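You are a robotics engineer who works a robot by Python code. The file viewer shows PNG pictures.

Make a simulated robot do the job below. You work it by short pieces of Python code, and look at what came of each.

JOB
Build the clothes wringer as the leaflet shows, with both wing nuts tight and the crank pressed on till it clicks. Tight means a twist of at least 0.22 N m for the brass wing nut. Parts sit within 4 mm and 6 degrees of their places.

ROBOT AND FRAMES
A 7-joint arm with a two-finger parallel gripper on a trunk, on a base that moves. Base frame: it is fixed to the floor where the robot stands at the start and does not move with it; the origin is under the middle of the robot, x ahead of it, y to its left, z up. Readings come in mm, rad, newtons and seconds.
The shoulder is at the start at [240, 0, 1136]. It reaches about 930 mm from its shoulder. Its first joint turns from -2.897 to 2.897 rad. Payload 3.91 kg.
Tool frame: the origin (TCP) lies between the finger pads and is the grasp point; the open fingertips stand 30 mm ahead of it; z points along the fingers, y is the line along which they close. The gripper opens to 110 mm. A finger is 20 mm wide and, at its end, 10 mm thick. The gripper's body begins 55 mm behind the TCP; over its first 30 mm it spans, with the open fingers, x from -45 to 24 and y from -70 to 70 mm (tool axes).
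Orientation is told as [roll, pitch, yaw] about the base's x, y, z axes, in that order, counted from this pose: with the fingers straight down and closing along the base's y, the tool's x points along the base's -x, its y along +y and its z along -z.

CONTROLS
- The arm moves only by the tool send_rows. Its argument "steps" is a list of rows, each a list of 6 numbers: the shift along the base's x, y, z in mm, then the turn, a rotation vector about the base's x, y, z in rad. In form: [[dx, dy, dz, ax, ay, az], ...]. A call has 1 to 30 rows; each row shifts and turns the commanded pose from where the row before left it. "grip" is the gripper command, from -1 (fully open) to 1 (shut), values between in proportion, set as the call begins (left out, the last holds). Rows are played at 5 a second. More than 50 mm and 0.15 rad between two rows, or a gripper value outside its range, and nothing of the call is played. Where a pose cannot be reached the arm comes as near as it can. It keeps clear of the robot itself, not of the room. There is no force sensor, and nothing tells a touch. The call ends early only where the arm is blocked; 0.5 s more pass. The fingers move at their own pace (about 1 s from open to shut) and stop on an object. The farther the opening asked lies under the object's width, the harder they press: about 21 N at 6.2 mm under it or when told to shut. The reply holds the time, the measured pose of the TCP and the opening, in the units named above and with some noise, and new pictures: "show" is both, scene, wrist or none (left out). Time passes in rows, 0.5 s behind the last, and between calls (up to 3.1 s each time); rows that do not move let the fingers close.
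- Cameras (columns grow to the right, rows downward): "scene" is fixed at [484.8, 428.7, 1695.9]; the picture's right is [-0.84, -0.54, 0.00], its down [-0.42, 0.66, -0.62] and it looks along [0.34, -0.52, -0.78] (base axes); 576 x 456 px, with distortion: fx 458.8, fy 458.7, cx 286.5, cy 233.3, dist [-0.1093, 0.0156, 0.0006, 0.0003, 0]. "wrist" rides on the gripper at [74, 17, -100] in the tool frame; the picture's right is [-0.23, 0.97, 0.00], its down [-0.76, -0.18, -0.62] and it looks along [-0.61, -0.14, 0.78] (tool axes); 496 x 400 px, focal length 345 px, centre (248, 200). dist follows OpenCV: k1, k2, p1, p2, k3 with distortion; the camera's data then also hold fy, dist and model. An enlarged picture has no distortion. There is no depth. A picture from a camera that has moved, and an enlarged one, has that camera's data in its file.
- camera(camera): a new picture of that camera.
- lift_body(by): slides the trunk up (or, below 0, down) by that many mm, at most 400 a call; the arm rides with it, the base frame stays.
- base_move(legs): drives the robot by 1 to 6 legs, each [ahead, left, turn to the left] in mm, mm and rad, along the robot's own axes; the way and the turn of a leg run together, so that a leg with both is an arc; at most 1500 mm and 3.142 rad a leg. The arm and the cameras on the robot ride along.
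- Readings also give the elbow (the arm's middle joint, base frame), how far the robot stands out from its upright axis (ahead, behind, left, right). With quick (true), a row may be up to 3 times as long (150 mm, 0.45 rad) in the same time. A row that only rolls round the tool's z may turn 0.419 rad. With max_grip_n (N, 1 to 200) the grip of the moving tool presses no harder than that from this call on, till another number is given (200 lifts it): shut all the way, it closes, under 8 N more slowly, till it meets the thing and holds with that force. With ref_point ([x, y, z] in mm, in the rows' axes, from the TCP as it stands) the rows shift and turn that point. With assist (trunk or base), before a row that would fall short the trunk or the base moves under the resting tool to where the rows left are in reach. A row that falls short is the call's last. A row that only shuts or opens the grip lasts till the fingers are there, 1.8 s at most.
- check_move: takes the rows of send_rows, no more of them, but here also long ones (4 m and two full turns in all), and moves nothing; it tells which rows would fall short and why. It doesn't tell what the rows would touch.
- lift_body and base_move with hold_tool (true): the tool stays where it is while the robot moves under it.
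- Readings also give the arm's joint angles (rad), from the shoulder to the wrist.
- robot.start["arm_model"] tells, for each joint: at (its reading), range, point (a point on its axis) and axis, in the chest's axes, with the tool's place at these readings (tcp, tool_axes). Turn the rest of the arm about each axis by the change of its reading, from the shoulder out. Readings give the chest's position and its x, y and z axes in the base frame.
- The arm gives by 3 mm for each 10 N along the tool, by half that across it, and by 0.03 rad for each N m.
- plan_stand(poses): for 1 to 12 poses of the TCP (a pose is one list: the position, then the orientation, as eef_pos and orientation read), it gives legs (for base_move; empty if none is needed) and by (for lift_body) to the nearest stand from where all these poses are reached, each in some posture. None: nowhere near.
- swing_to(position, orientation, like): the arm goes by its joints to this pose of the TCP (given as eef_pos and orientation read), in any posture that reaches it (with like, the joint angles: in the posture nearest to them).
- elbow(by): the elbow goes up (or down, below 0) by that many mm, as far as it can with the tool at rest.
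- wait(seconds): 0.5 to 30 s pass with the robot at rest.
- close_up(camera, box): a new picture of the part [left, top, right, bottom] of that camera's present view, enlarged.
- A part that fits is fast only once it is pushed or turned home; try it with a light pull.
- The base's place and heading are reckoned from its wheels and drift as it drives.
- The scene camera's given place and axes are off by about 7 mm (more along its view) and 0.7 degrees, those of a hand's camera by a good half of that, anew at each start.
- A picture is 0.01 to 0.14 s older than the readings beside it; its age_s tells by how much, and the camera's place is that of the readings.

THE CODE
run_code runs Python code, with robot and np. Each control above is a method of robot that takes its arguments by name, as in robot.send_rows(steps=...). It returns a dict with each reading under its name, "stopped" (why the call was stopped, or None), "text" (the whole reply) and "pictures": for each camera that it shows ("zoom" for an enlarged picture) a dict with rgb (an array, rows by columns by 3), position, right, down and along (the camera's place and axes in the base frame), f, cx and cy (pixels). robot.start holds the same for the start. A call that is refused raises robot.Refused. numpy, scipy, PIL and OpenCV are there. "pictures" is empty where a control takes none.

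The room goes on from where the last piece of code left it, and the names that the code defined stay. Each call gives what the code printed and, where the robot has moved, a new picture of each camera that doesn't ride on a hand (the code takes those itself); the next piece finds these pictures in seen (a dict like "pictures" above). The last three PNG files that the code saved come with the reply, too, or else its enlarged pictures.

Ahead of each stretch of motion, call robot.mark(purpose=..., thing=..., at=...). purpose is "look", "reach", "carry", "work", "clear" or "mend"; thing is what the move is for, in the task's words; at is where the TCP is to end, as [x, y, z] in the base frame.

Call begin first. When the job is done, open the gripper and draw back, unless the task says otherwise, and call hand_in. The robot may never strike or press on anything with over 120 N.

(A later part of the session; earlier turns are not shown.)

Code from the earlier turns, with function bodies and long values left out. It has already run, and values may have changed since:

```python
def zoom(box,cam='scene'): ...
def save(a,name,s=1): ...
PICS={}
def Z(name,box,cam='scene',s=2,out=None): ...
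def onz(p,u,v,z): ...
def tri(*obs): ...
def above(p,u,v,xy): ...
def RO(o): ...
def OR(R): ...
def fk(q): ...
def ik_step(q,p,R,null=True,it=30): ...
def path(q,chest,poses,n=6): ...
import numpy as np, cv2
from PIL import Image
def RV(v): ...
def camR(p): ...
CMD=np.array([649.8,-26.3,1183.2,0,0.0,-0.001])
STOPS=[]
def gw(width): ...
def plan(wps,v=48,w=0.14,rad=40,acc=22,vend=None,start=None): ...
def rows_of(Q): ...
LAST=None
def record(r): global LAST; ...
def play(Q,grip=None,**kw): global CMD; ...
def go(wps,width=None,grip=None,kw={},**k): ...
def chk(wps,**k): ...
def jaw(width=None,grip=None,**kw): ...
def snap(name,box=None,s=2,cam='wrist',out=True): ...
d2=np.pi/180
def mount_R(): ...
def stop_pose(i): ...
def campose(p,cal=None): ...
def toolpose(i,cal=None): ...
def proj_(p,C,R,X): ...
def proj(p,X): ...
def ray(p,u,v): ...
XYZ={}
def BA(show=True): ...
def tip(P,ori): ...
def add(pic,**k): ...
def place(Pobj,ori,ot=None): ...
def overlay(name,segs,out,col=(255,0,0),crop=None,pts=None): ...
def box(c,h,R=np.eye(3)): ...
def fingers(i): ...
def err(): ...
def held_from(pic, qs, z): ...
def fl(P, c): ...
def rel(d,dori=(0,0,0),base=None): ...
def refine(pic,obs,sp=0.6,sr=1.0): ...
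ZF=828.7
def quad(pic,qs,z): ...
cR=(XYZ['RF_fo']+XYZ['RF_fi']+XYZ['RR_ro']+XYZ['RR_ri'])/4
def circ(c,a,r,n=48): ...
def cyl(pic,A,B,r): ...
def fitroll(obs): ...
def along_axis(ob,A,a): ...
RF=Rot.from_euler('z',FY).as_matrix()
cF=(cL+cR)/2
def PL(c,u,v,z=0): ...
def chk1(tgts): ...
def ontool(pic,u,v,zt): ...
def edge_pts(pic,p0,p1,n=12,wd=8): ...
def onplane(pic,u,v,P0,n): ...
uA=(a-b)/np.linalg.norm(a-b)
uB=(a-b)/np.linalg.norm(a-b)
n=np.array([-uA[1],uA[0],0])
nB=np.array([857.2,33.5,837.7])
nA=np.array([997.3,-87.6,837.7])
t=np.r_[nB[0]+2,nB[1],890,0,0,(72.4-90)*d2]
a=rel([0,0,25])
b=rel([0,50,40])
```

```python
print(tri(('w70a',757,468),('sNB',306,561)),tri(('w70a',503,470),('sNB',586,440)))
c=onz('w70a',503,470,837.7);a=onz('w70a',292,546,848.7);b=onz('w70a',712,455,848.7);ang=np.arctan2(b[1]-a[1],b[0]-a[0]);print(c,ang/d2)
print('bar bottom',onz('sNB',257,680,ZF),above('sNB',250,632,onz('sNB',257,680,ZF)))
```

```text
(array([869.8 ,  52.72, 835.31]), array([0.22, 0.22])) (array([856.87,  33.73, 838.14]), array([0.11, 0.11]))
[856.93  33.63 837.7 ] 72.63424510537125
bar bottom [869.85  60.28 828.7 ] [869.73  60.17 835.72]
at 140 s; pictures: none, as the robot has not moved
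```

```python
g=np.r_[c[0],c[1],866.2,0,0,ang-np.pi/2+0.003];e=err();print(e);g[:3]-=e*[1,1,0.8]
robot.mark(purpose='reach',thing='wing nut',at=list(g[:3]))
go([g],v=9,acc=5)
jaw(grip=1)
snap('w72a',[150,70,340,230])
if LAST['width']>37:
    t=CMD.copy();t[2]+=12
    robot.mark(purpose='carry',thing='wing nut',at=list(t[:3]))
    go([t],v=6,acc=4)
    snap('w73a',[150,70,340,230])
```

```text
[-2.95 -0.24  0.09]
4 rows
#71 t141.5 pos [857.1  33.9 866.5] err [-2.79  0.03  0.37] rot err mrad [ 1. -3.  1.] fk err [-3.63  0.75  0.25] cam err [-2.32 -1.18  1.67] w 49.6 q [-1.42  1.63  1.77  1.77 -1.59 -1.35 -0.04] stopped None
#72 t142.8 pos [857.1  33.8 866.6] err [-2.79 -0.07  0.47] rot err mrad [ 1. -3.  1.] fk err [-3.84 -0.04  0.22] cam err [-2.32 -1.28  1.67] w 39.1 q [-1.42  1.63  1.77  1.77 -1.59 -1.35 -0.04] stopped None
3 rows
#73 t143.9 pos [857.7  33.3 878.1] err [-2.19 -0.57 -0.03] rot err mrad [ 1. -3.  3.] fk err [-3.5  -0.69  0.79] cam err [-1.92 -0.58  1.27] w 39.1 q [-1.42  1.64  1.76  1.77 -1.6  -1.36 -0.04] stopped None
at 144 s; pictures: scene, w72a.png, w73a.png
```

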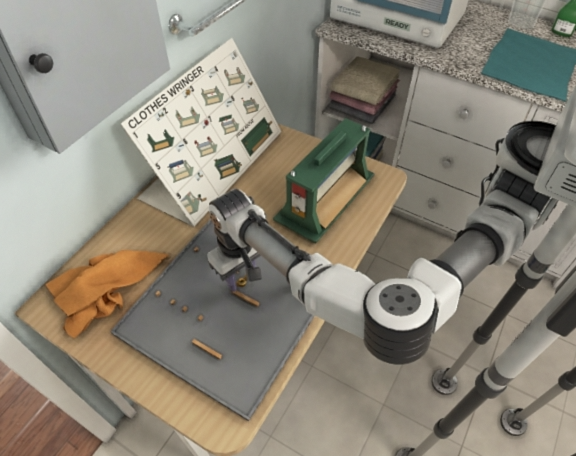

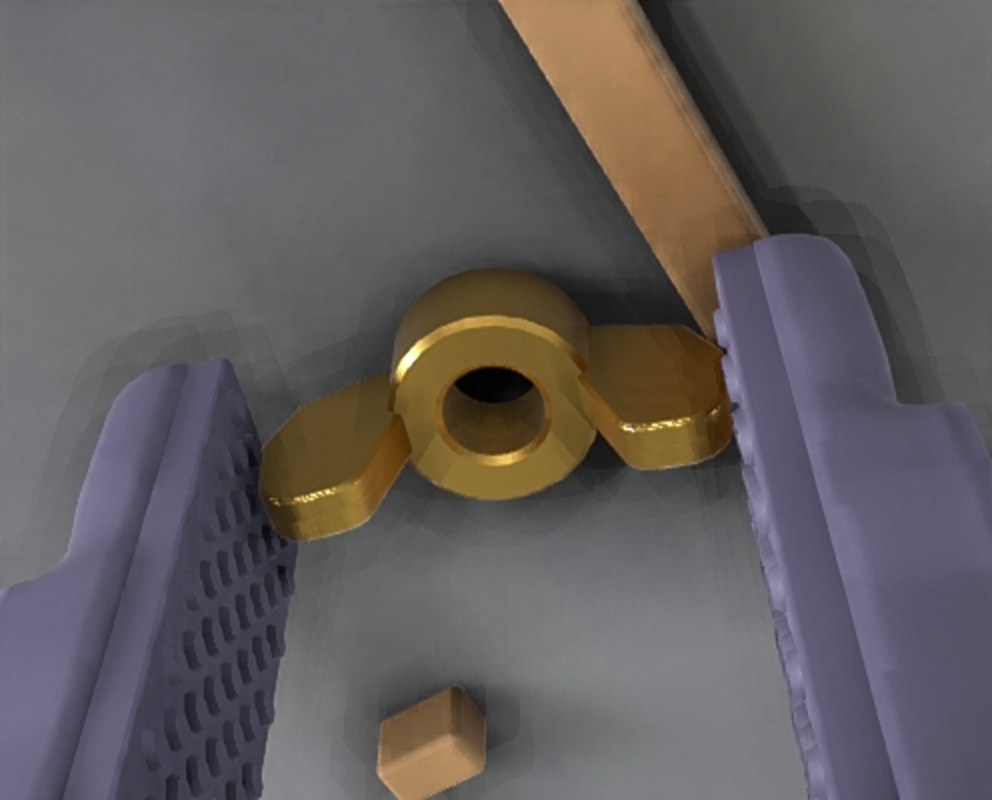

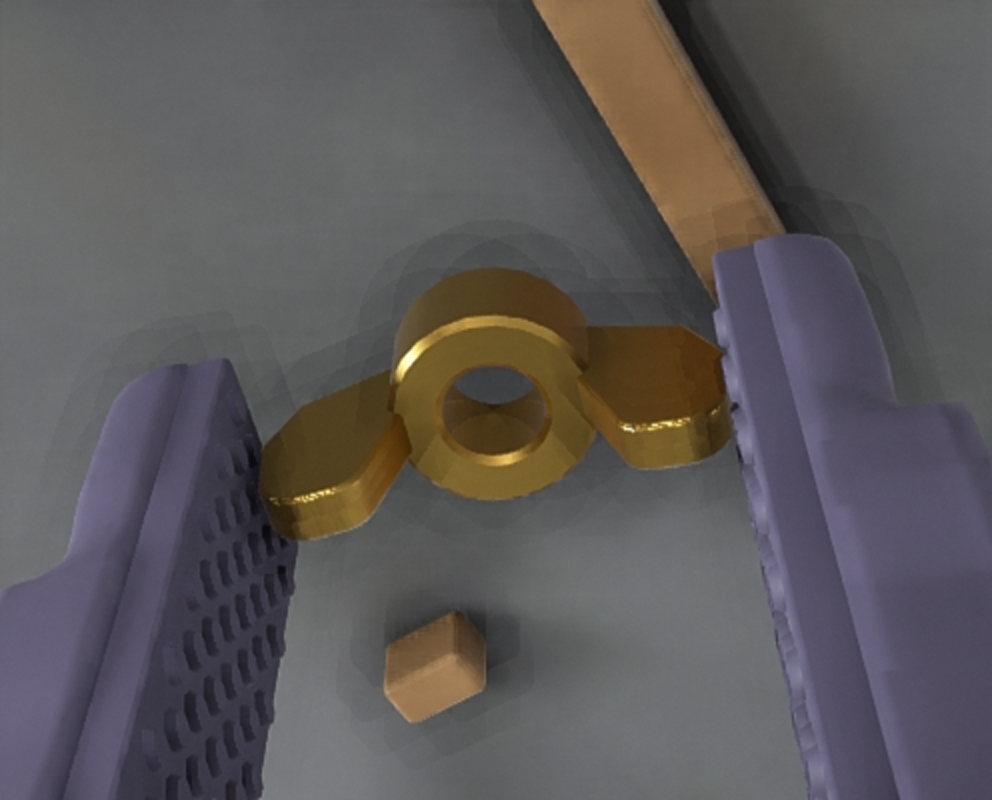

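```python
P,R=toolpose(72);NT=R.T@(onz('w72a',494,412,837.7)-P);print(NT)
SR=XYZ['studR'].copy();SL=XYZ['studL'].copy()
oriN=[0,0,78*d2]
t=place([SR[0],SR[1],SR[2]+9+7],oriN,NT);print(t);t[:3]-=[-1.8,-0.8,0.3]
robot.mark(purpose='carry',thing='wing nut',at=list(t[:3]))
a=CMD.copy();a[2]=1050;a[1]-=25;a[5]+=0.3
go([a,np.r_[t[:2],1052,oriN],t],rad=[90,17],v=[30,38,10],acc=9)
snap('w74a',[150,40,340,230]);snap('w74b',[205,95,295,175])
```

```text
[ 0.24 -0.05 29.19]
[ 803.83 -420.84 1033.98    0.      0.      1.36]
22 rows
#74 t148.5 pos [ 803.7 -420.7 1034.7] err [-1.93 -0.66  1.02] rot err mrad [3. 1. 1.] fk err [-3.21 -0.93  2.21] cam err [-1.22 -0.61  2.22] w 39.1 q [-0.61  1.92  1.49  2.04 -1.92 -1.49 -2.79] stopped None
at 149 s; pictures: scene, w74a.png, w74b.png
```

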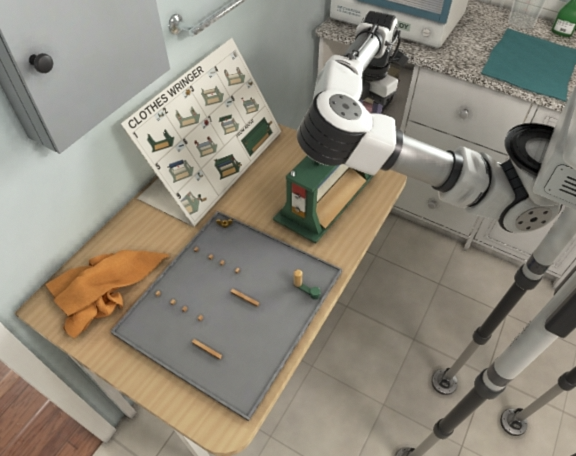

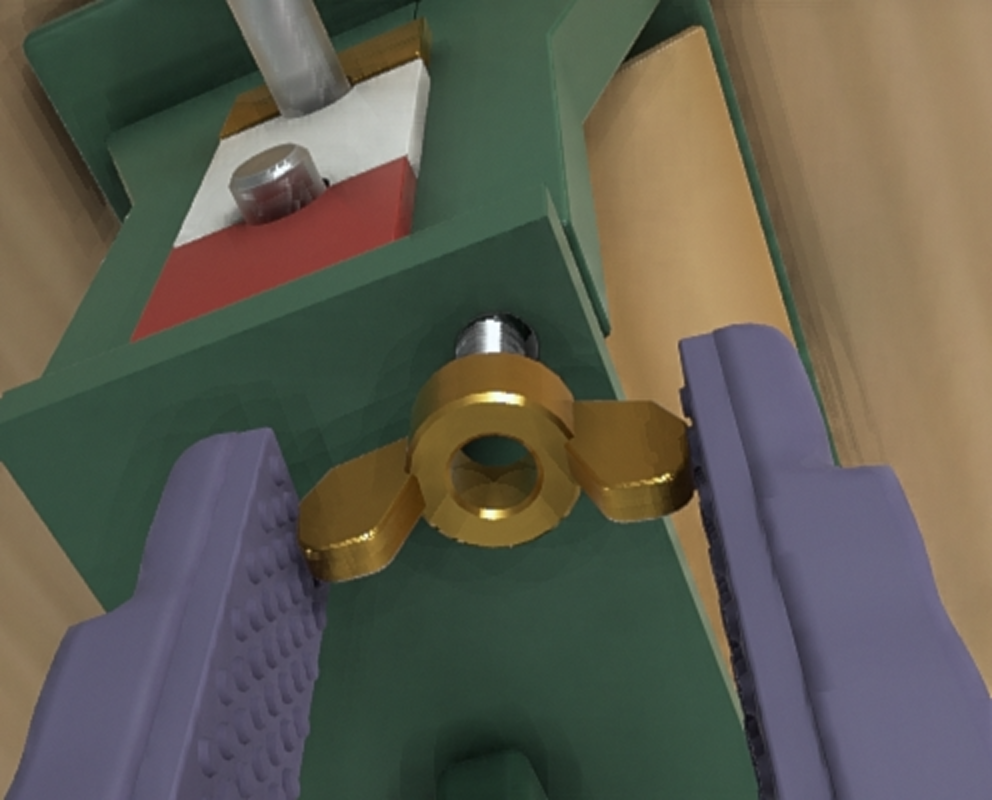

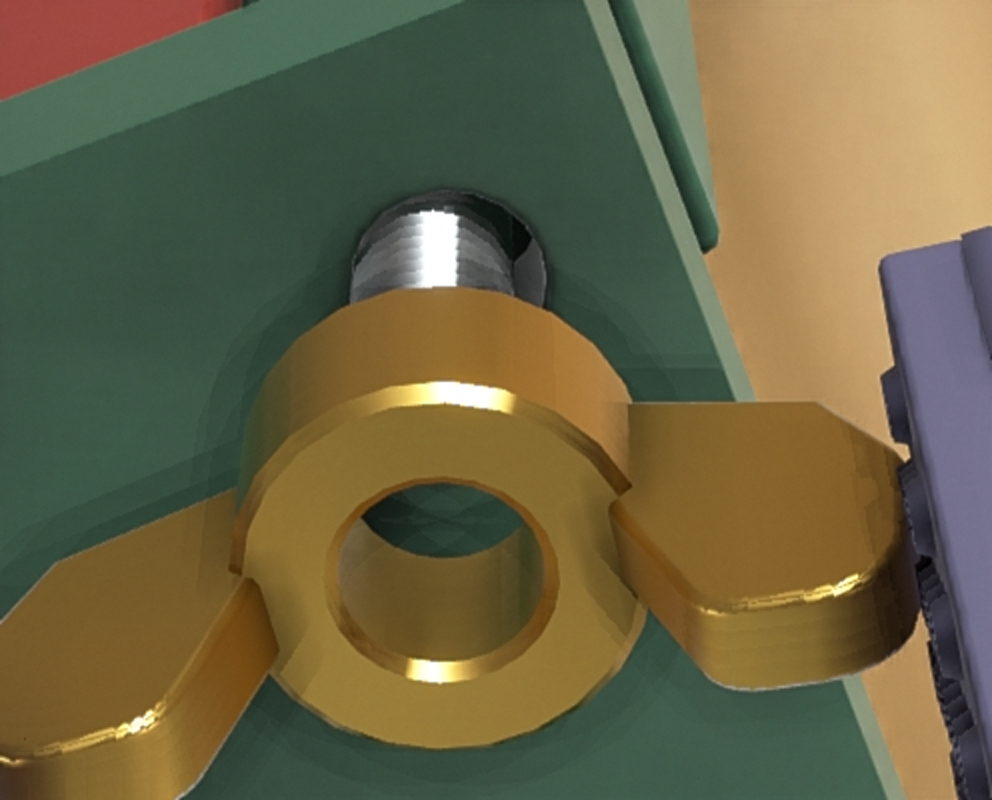

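```python
def nutmodel(i,NT):
    P,R=toolpose(i);c=P+R@NT;z=R[:,2]
    return [circ(c,z,4.3),circ(c+z*0.6,z,9),circ(c+z*9,z,9),circ(c+z*9,z,4.1)]
overlay('w74b',nutmodel(74,NT)+cyl('w74b',SR-[0,0,10.7],SR,4),'a.png')
P,R=toolpose(74);print(P+R@(NT+[0,0,9])-SR, ontool('w74b',441,579,NT[2]))
overlay('w74a',[[PL(cR,0,-12.5,892-968.7),PL(cR,0,-37,892-968.7)]]+box(PL(cF,0,0,5),[35.8,127.8,4.7],RF),'b.png')
```

```text
[-0.34  0.2   8.34] [ 0.02 -0.15 29.19]
at 149 s; pictures: a.png, b.png
```

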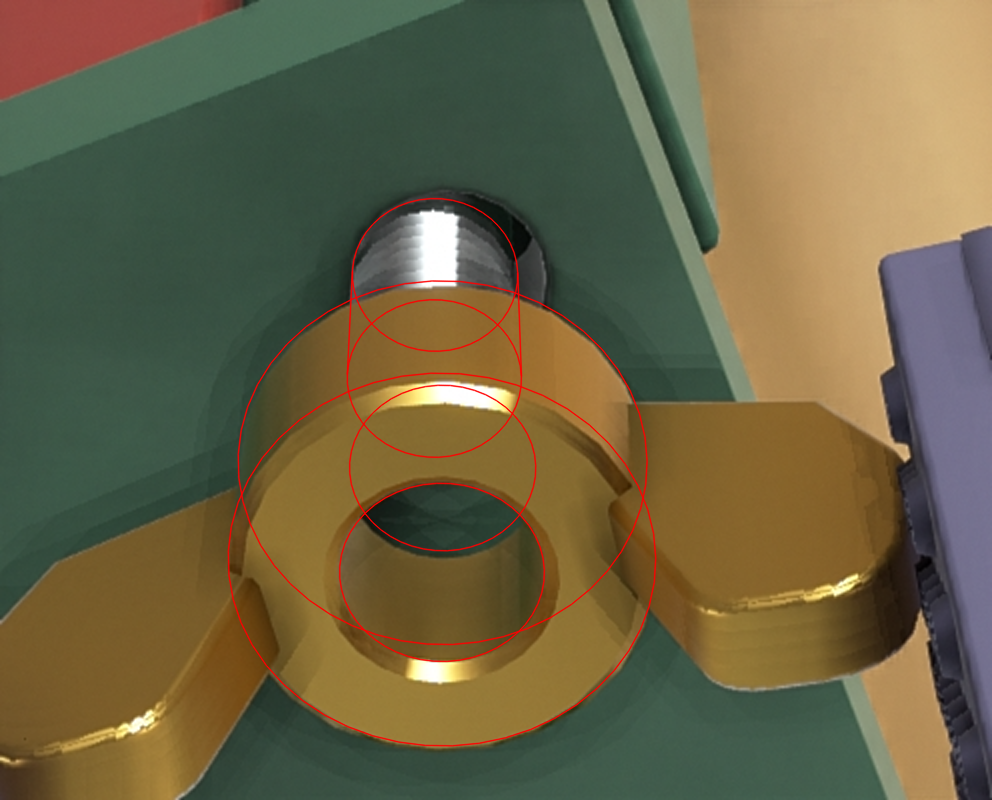

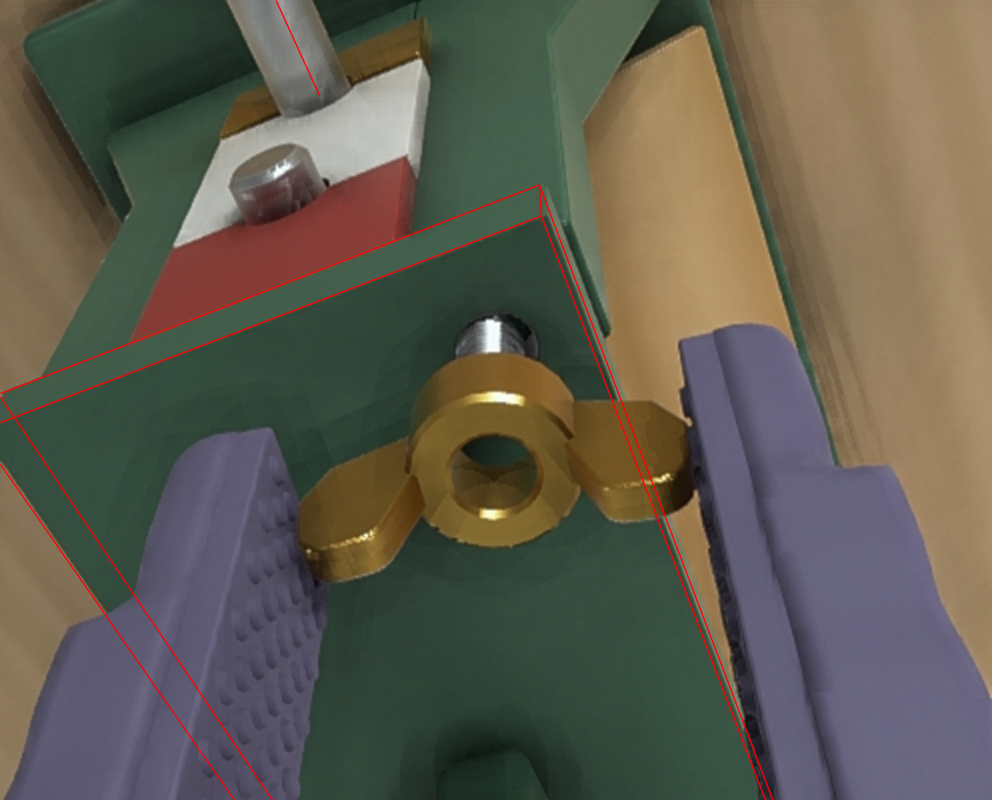

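```python
def mv(d,dori=(0,0,0)):
    t=CMD.copy();t[:3]+=d;t[3:]+=dori;return t
t=mv([0.6,-0.3,-10.3])
robot.mark(purpose='carry',thing='wing nut',at=list(t[:3]))
go([t],v=4,acc=3)
snap('w75b',[205,95,295,175]);snap('w75a',[150,40,340,230])
P,R=toolpose(75);print(P+R@(NT+[0,0,9])-SR)
overlay('w75b',nutmodel(75,NT)+cyl('w75b',SR-[0,0,10.7],SR,4),'w75b.png')
overlay('w75a',box(PL(cF,-0.7,0,5),[35.8,127.8,4.7],RF),'w75a.png')
```

```text
3 rows
#75 t149.5 pos [ 804.4 -420.8 1023.3] err [-1.83 -0.46 -0.08] rot err mrad [1. 2. 1.] fk err [-3.08  0.29  1.1 ] cam err [-2.32 -0.11  2.22] w 39.1 q [-0.61  1.9   1.51  2.05 -1.9  -1.48 -2.8 ] stopped None
[ 0.11  0.35 -2.8 ]
at 150 s; pictures: scene, w75b.png, w75a.png
```

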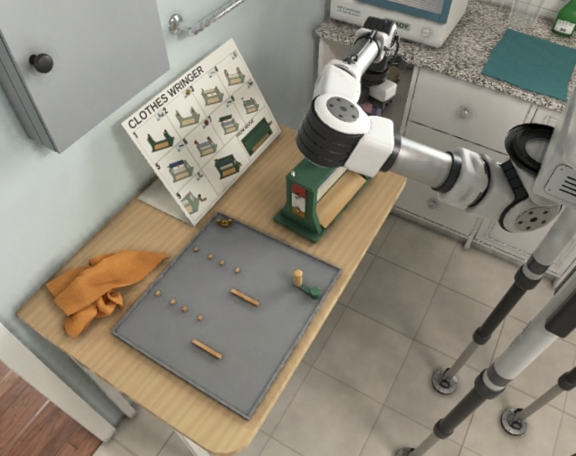

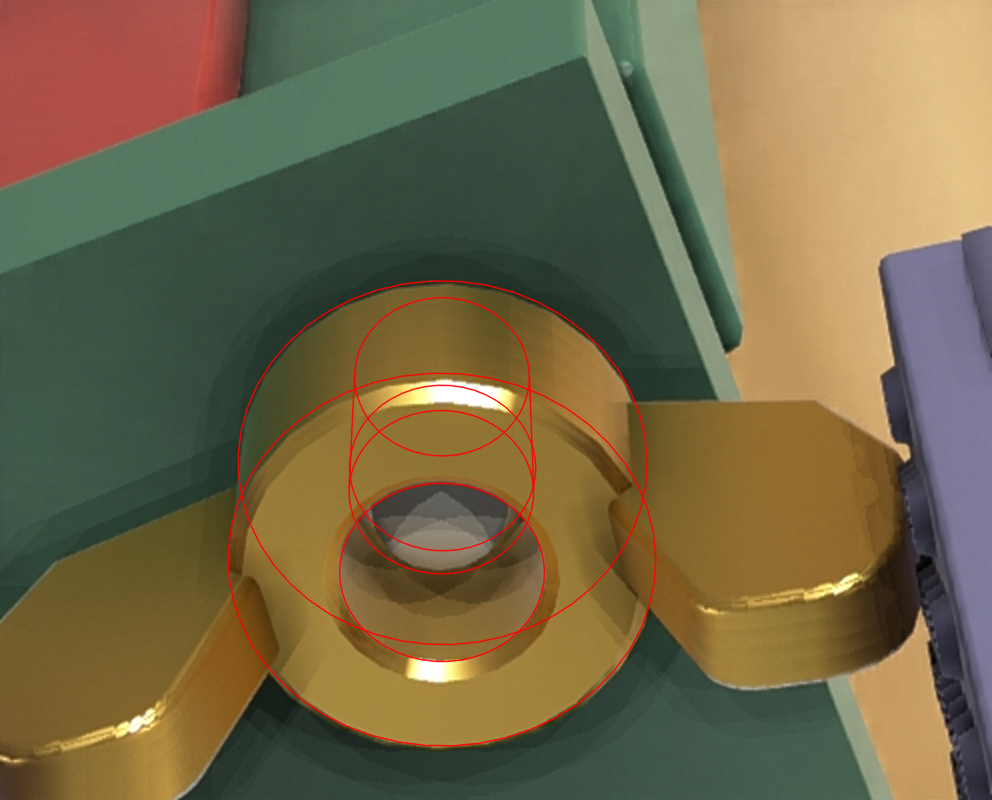

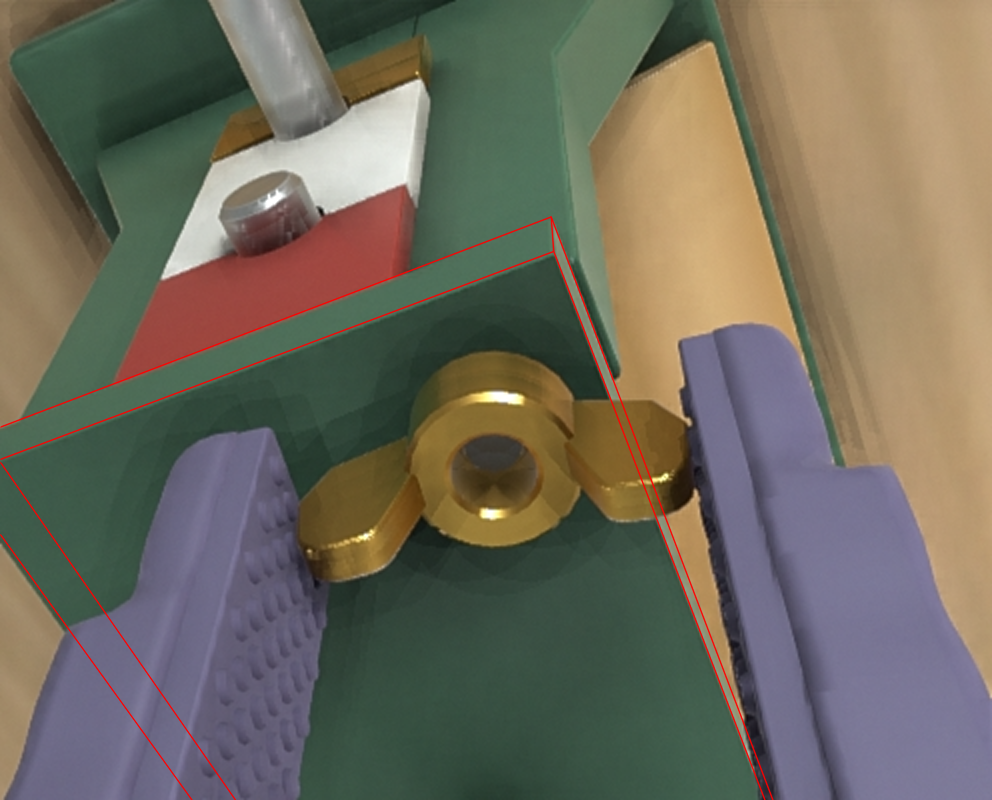

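```python
go([mv([0,-0.1,-3])],v=2,acc=2)
snap('w76b',[205,95,295,175]);snap('w76a',[150,40,340,230])
P,R=toolpose(76);print(P+R@(NT+[0,0,9])-SR)
overlay('w76b',nutmodel(76,NT)+cyl('w76b',SR-[0,0,10.7],SR,4),'w76b.png')
overlay('w76a',box(PL(cF,-0.7,0,5),[35.8,127.8,4.7],RF),'w76a.png')
```

```text
2 rows
#76 t150.0 pos [ 804.4 -420.7 1023.3] err [-1.83 -0.26  2.92] rot err mrad [ 1. -0.  1.] fk err [-3.06  0.05  3.64] cam err [-2.42 -0.01  5.22] w 39.1 q [-0.6   1.9   1.51  2.05 -1.89 -1.48 -2.8 ] stopped None
[ 0.14  0.29 -2.91]
at 150 s; pictures: scene, w76b.png, w76a.png
```

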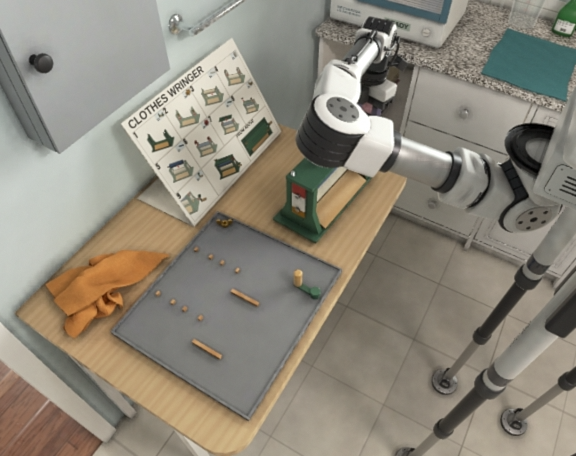

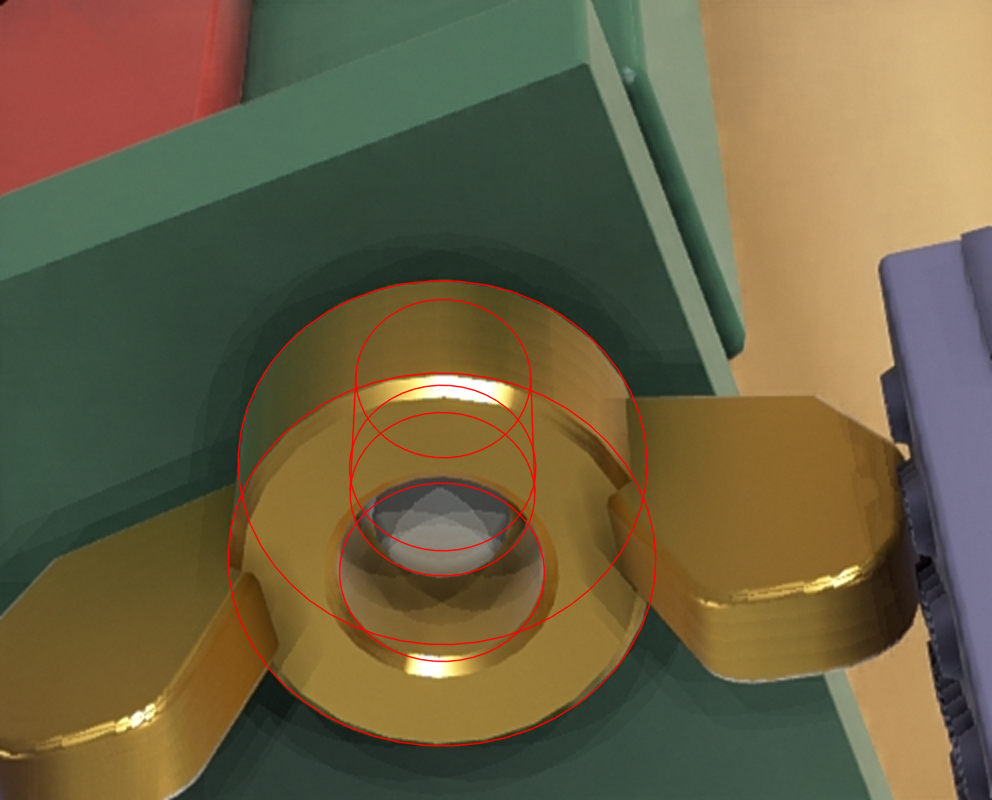

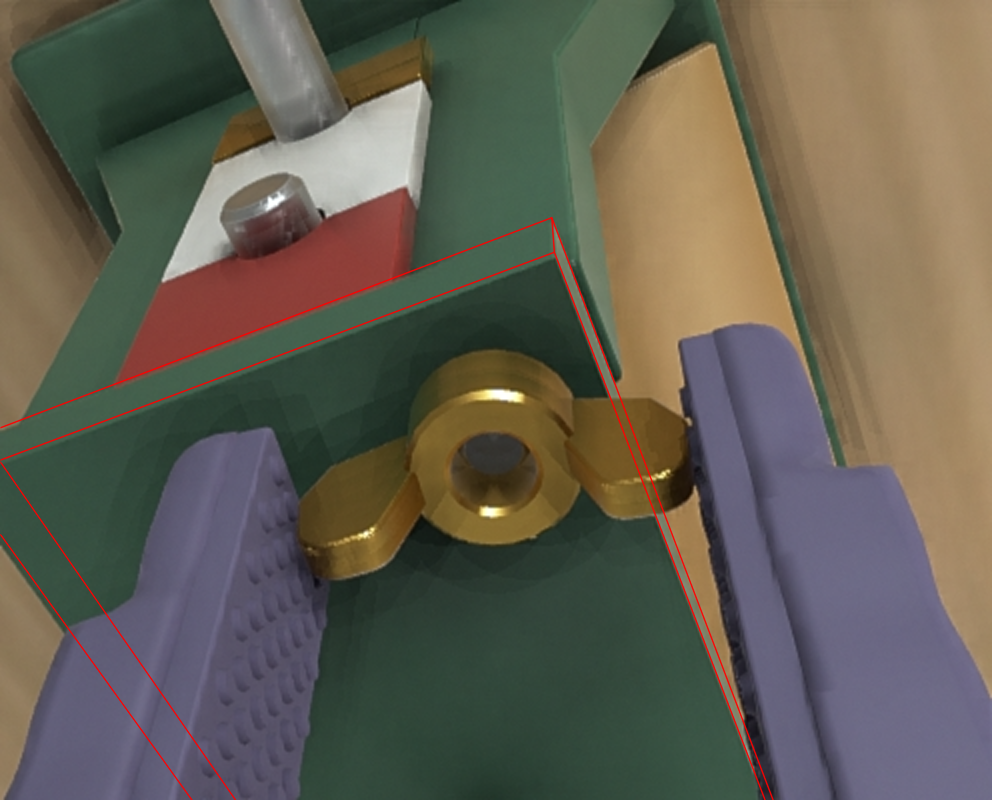

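```python
def roll(total,step=0.38,grip=None,pre=0,**kw):
    global CMD
    n=max(1,int(np.ceil(abs(total)/step+0.6)))
    wts=np.ones(n)
    if n>=4: wts[0]=wts[-1]=0.7
    wts*=total/wts.sum()
    assert np.abs(wts).max()<0.418
    rows=[[0.]*6]*pre+[[0,0,0,0,0,float(a)] for a in wts]
    a=dict(steps=rows,**kw)
    if grip is not None: a['grip']=grip
    r=robot.send_rows(**a);CMD=CMD.copy();CMD[5]+=total
    record(r)
    if r['stopped'] or 'short' in r['text']: print(r['text']);raise RuntimeError('stopped')
    return r
robot.mark(purpose='work',thing='wing nut',at=list(CMD[:3]))
r=roll(-5.55,step=0.33)
snap('w77b',[205,95,295,175]);snap('w77a',[150,40,340,230])
P,R=toolpose(77);print(P+R@(NT+[0,0,9])-SR)
overlay('w77b',nutmodel(77,NT)+cyl('w77b',SR-[0,0,10.7],SR,4),'w77b.png')
overlay('w77a',box(PL(cF,-0.7,0,5),[35.8,127.8,4.7],RF),'w77a.png')
```

```text
#77 t154.1 pos [ 803.5 -421.8 1023.3] err [-2.73 -1.36  2.92] rot err mrad [-1. -2. -5.] fk err [-1.87 -0.44  1.63] cam err [-2.72 -0.98  3.22] w 39.1 q [-0.56  1.61  1.34  2.05 -1.71 -1.75  2.68] stopped None
[ 0.23 -0.68 -3.97]
at 154 s; pictures: scene, w77b.png, w77a.png
```

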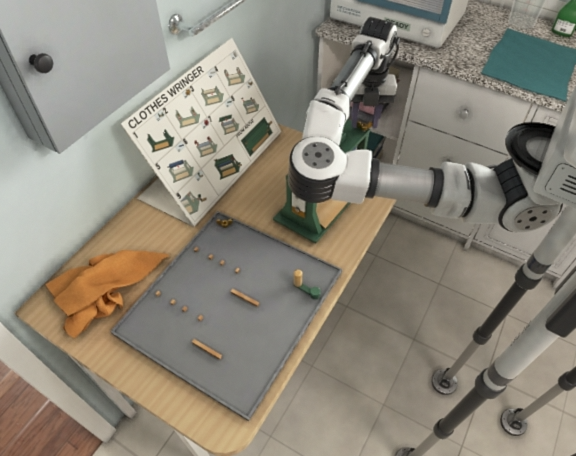

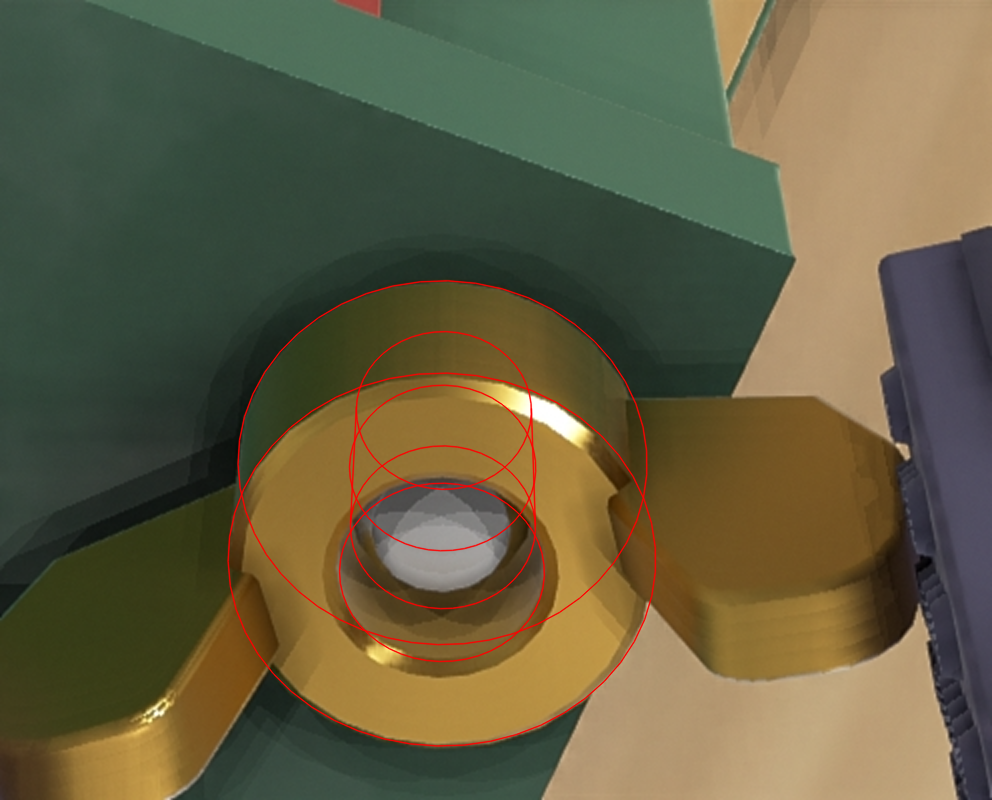

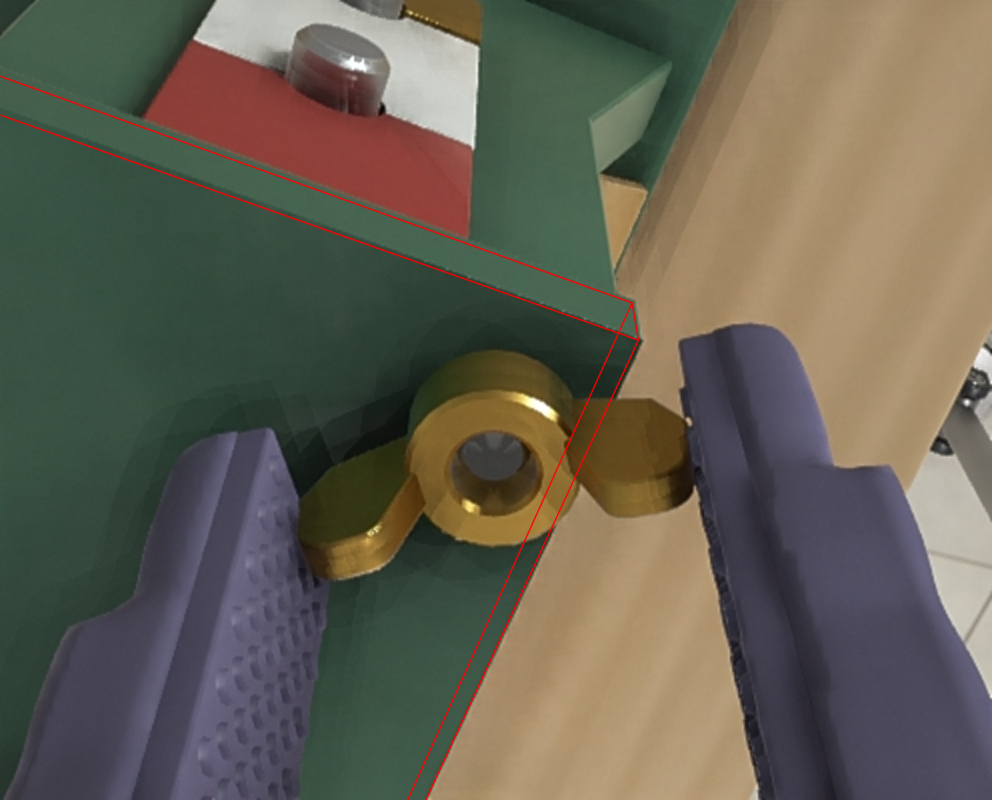

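```python
robot.mark(purpose='work',thing='wing nut',at=[SR[0],SR[1],1012.5])
jaw(50)
P,R=toolpose(len(STOPS)-1);print(P-SR)
d=np.array([SR[0]-P[0],SR[1]-P[1],1012.5-P[2]]);print(d)
rows=[[*(d*f).tolist(),0,0,a] for f,a in ((0.4,0.10),(0.6,0.14))]
n=8;rem=np.pi-0.24;wts=np.ones(n);wts[-1]=0.6;wts*=rem/wts.sum()
rows+=[[0,0,0,0,0,float(a)] for a in wts]
r=robot.send_rows(steps=rows);CMD=mv(d,(0,0,np.pi));record(r)
snap('w79b',[195,100,305,200]);snap('w79a',[130,40,360,260])
P,R=toolpose(len(STOPS)-1);print(P-SR)
```

```text
#78 t154.8 pos [ 803.8 -420.4 1019.1] err [-2.43  0.04 -1.28] rot err mrad [-0. -1.  1.] fk err [-2.21  0.32 -1.16] cam err [-2.32 -0.48  1.22] w 50.1 q [-0.56  1.61  1.35  2.05 -1.71 -1.75  2.68] stopped None
[ 0.07  0.6  30.94]
[-0.07 -0.6  -7.23]
#79 t157.5 pos [ 803.7 -423.3 1013.4] err [-2.46 -2.26  0.25] rot err mrad [ 2. -1.  3.] fk err [-2.75 -0.75 -0.05] cam err [-1.37 -1.94  1.25] w 50.1 q [-0.59  1.82  1.49  2.06 -1.83 -1.53 -0.42] stopped None
[ 0.15 -1.66 24.74]
at 157 s; pictures: scene, w79b.png, w79a.png
```

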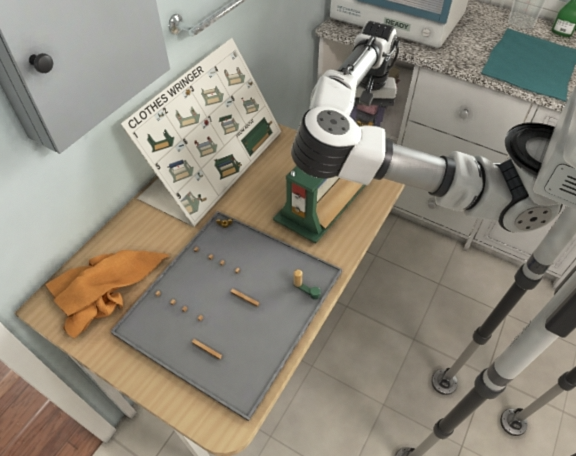

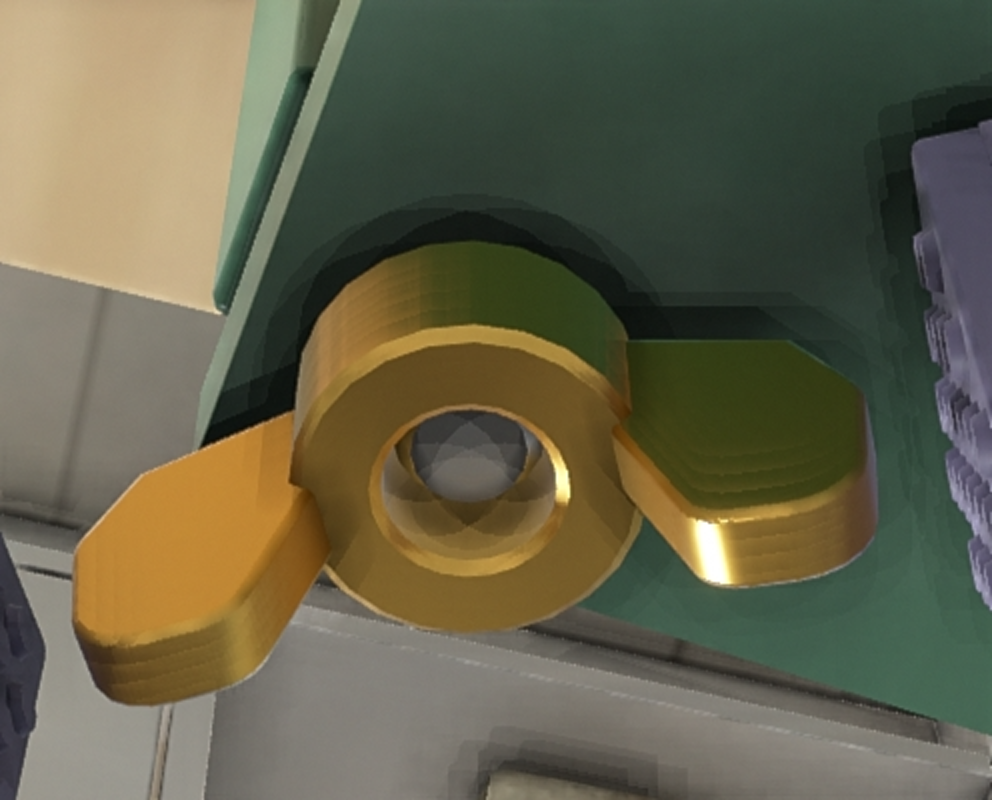

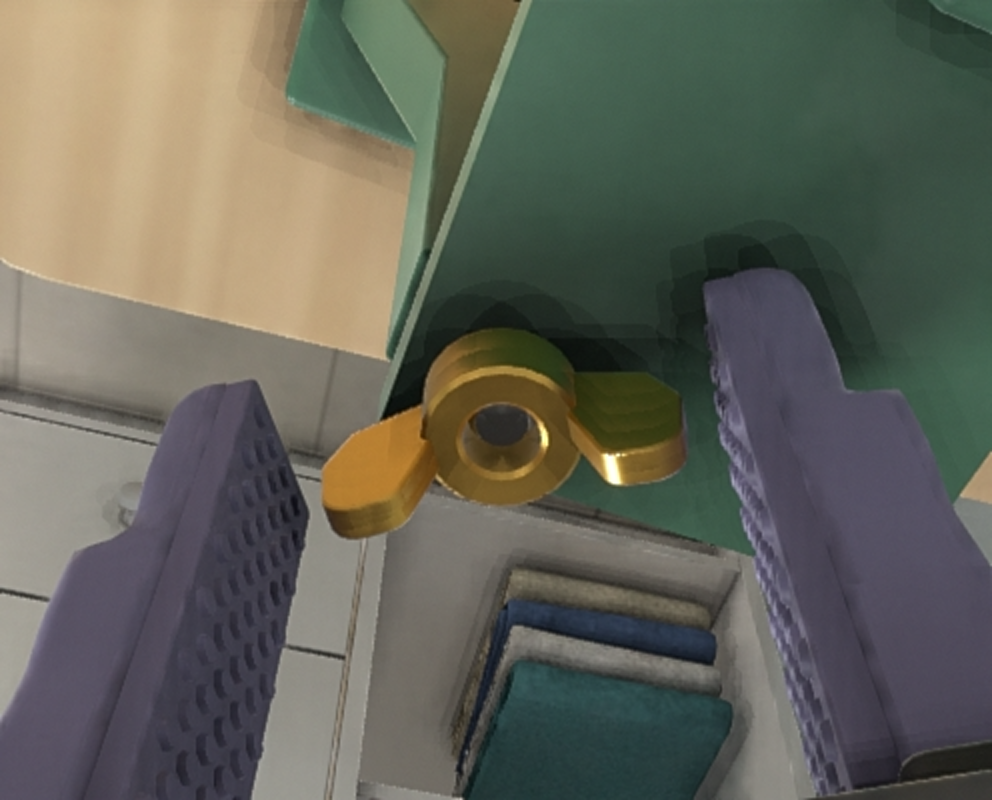

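```python
def depth_from(pic,cen,studfar,zguess):
    # hub-top centre pixel and far edge pixel of the stud's flat top (r=3.1)
    c=onz(pic,*cen,zguess);C=campose(PICS[pic])[0];h=c-C;h[2]=0;h/=np.linalg.norm(h)
    s=above(pic,*studfar,c+h*3.1);return c,zguess-s[2]
for pic,cen,sf,z in (('w76b',(441,573),(441,574),995),('w77b',(441,573),(441,591),993.6),('w79b',(471,490),(471,503),993.6)):
    c,dp=depth_from(pic,cen,sf,z);P,R=toolpose(PICS[pic]['stop']);print(pic,'stud top below hub top %.2f'%dp,c-SR,'tool-nut',(P-c)[:2])
```

```text
w76b stud top below hub top 5.18 [0.13 0.16 6.21] tool-nut [0.01 0.37]
w77b stud top below hub top 3.77 [ 0.23 -0.57  4.81] tool-nut [-0.23  0.16]
w79b stud top below hub top 3.75 [0.5  0.21 4.81] tool-nut [-0.35 -1.87]
at 157 s; pictures: none, as the robot has not moved
```

```python
def stroke(shift=None,ang=-np.pi):
    global CMD
    rows=[[0.]*6] if shift is None else [[*map(float,shift),0,0,0],[0.]*6]
    r=robot.send_rows(steps=rows,grip=1)
    if shift is not None: CMD=mv(shift)
    if r['width']>41.5: r=robot.send_rows(steps=[[0.]*6],grip=1)
    print('   gripped',r['width'],r['t'])
    assert 37.5<r['width']<41.5
    r=roll(ang)
    assert 38<r['width']<41
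    return r
def back(ang=np.pi):
    r=robot.send_rows(steps=[[0.]*6],grip=gw(50));assert r['width']>47
    return roll(ang)
for k in range(4):
    if k: back()
    stroke([0.3,0.7,0] if k==0 else None)
    snap('n%d'%k,[195,100,305,200],out=k in(0,3))
```

```text
gripped 38.8 158.6
#80 t161.0 pos [ 802.2 -420.  1013.3] err [-4.26  0.34  0.15] rot err mrad [ 6.  4. -3.] fk err [-2.66  1.57 -0.82] cam err [-2.55  0.32  0.25] w 38.8 q [-0.56  1.6   1.36  2.05 -1.7  -1.75  2.68] stopped None
#81 t163.9 pos [ 803.7 -420.6 1014.4] err [-2.76 -0.26  1.25] rot err mrad [-0. -1.  2.] fk err [-1.58  0.21  1.37] cam err [-3.67 -0.54  2.25] w 49.8 q [-0.6   1.81  1.48  2.06 -1.82 -1.54 -0.43] stopped None
   gripped 38.9 165.1
#82 t167.3 pos [ 803.1 -420.5 1013.7] err [-3.36 -0.16  0.55] rot err mrad [ 3.  5. -1.] fk err [-2.02 -0.39  0.51] cam err [-1.15 -0.88  0.35] w 38.9 q [-0.56  1.6   1.36  2.05 -1.7  -1.75  2.68] stopped None
#83 t170.5 pos [ 803.5 -421.  1014.3] err [-2.96 -0.66  1.15] rot err mrad [-0. -1.  0.] fk err [-2.06 -0.08 -0.56] cam err [-1.47 -1.44  2.05] w 49.9 q [-0.59  1.81  1.49  2.06 -1.82 -1.53 -0.42] stopped None
   gripped 38.9 171.6
#84 t173.9 pos [ 803.2 -420.2 1014.1] err [-3.26  0.14  0.95] rot err mrad [ 1. -2. -8.] fk err [-3.31  1.35 -0.84] cam err [-2.65 -0.38  0.65] w 38.9 q [-0.56  1.59  1.35  2.06 -1.7  -1.75  2.69] stopped None
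#85 t177.0 pos [ 803.5 -420.4 1014.2] err [-2.96 -0.06  1.05] rot err mrad [ 4. -2.  0.] fk err [-2.86  1.24  0.2 ] cam err [-2.07 -1.54  1.65] w 50.1 q [-0.59  1.8   1.48  2.06 -1.81 -1.54 -0.42] stopped None
   gripped 38.9 178.0
#86 t180.9 pos [ 803.8 -420.6 1013.6] err [-2.66 -0.26  0.45] rot err mrad [ 1. -0.  0.] fk err [-3.24 -0.22  0.29] cam err [-1.95  0.02  0.65] w 38.9 q [-0.56  1.6   1.36  2.06 -1.7  -1.74  2.68] stopped None
at 181 s; pictures: scene, n0.png, n3.png
```

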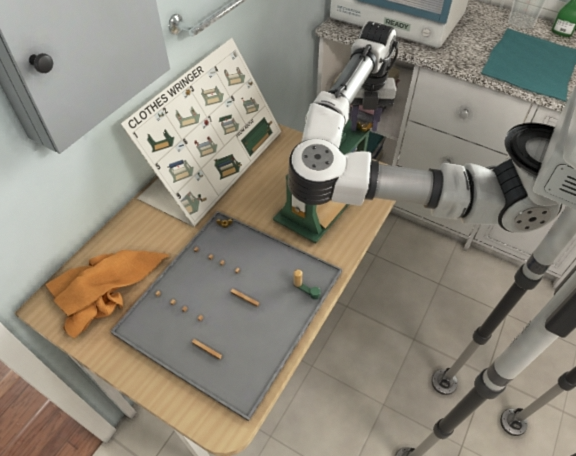

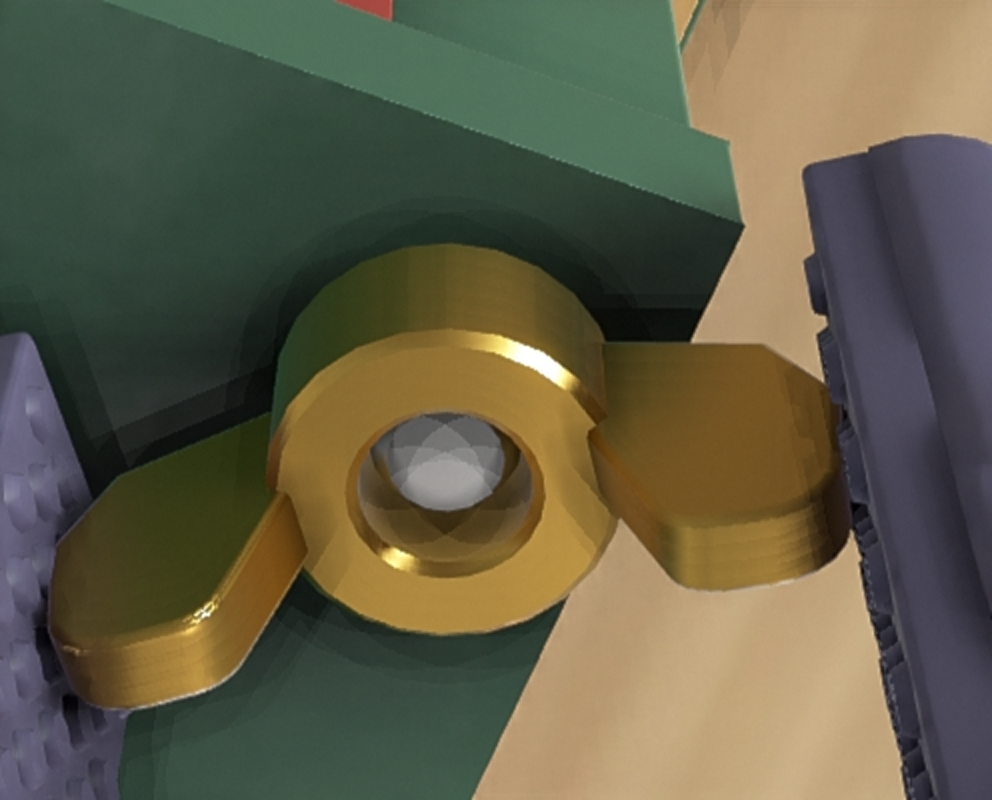

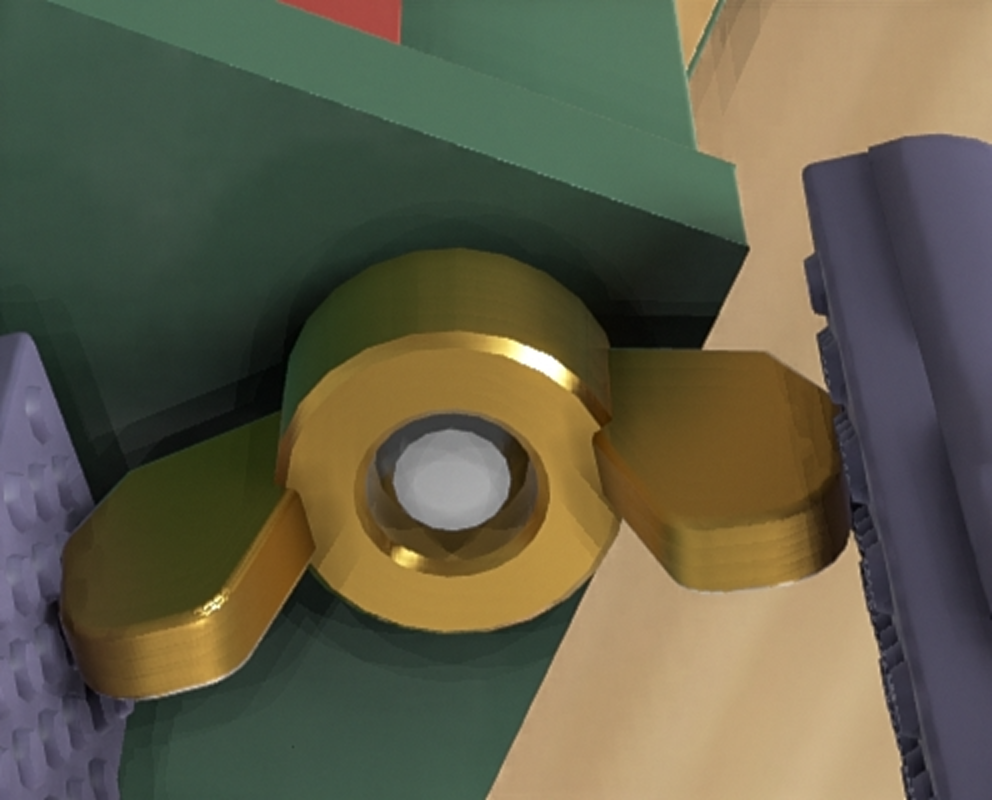

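```python
print(depth_from('n3',(452,494),(453,530),990.2),depth_from('n0',(446,494),(446,511),992))
snap('s86',[345,110,380,140],cam='scene')
snap('n3b',[130,40,360,260])
# plate top height at the right stud from the earlier scene picture
overlay('s70',[circ(SR-[0,0,10.7],[0,0,1],4),circ(SL-[0,0,11],[0,0,1],4)]+box(PL(cF,-0.7,0,5),[35.8,127.8,4.7],RF),'a.png')
im=np.array(Image.open('a.png'));save(np.hstack([im[180:330,800:950],im[500:650,300:450]]),'a.png',4)
```

```text
(array([ 803.77, -419.68,  990.2 ]), np.float64(1.435303231873263)) (array([ 803.4, -419.9,  992. ]), np.float64(3.257363685173914))
at 181 s; pictures: s86.png, n3b.png, a.png
```

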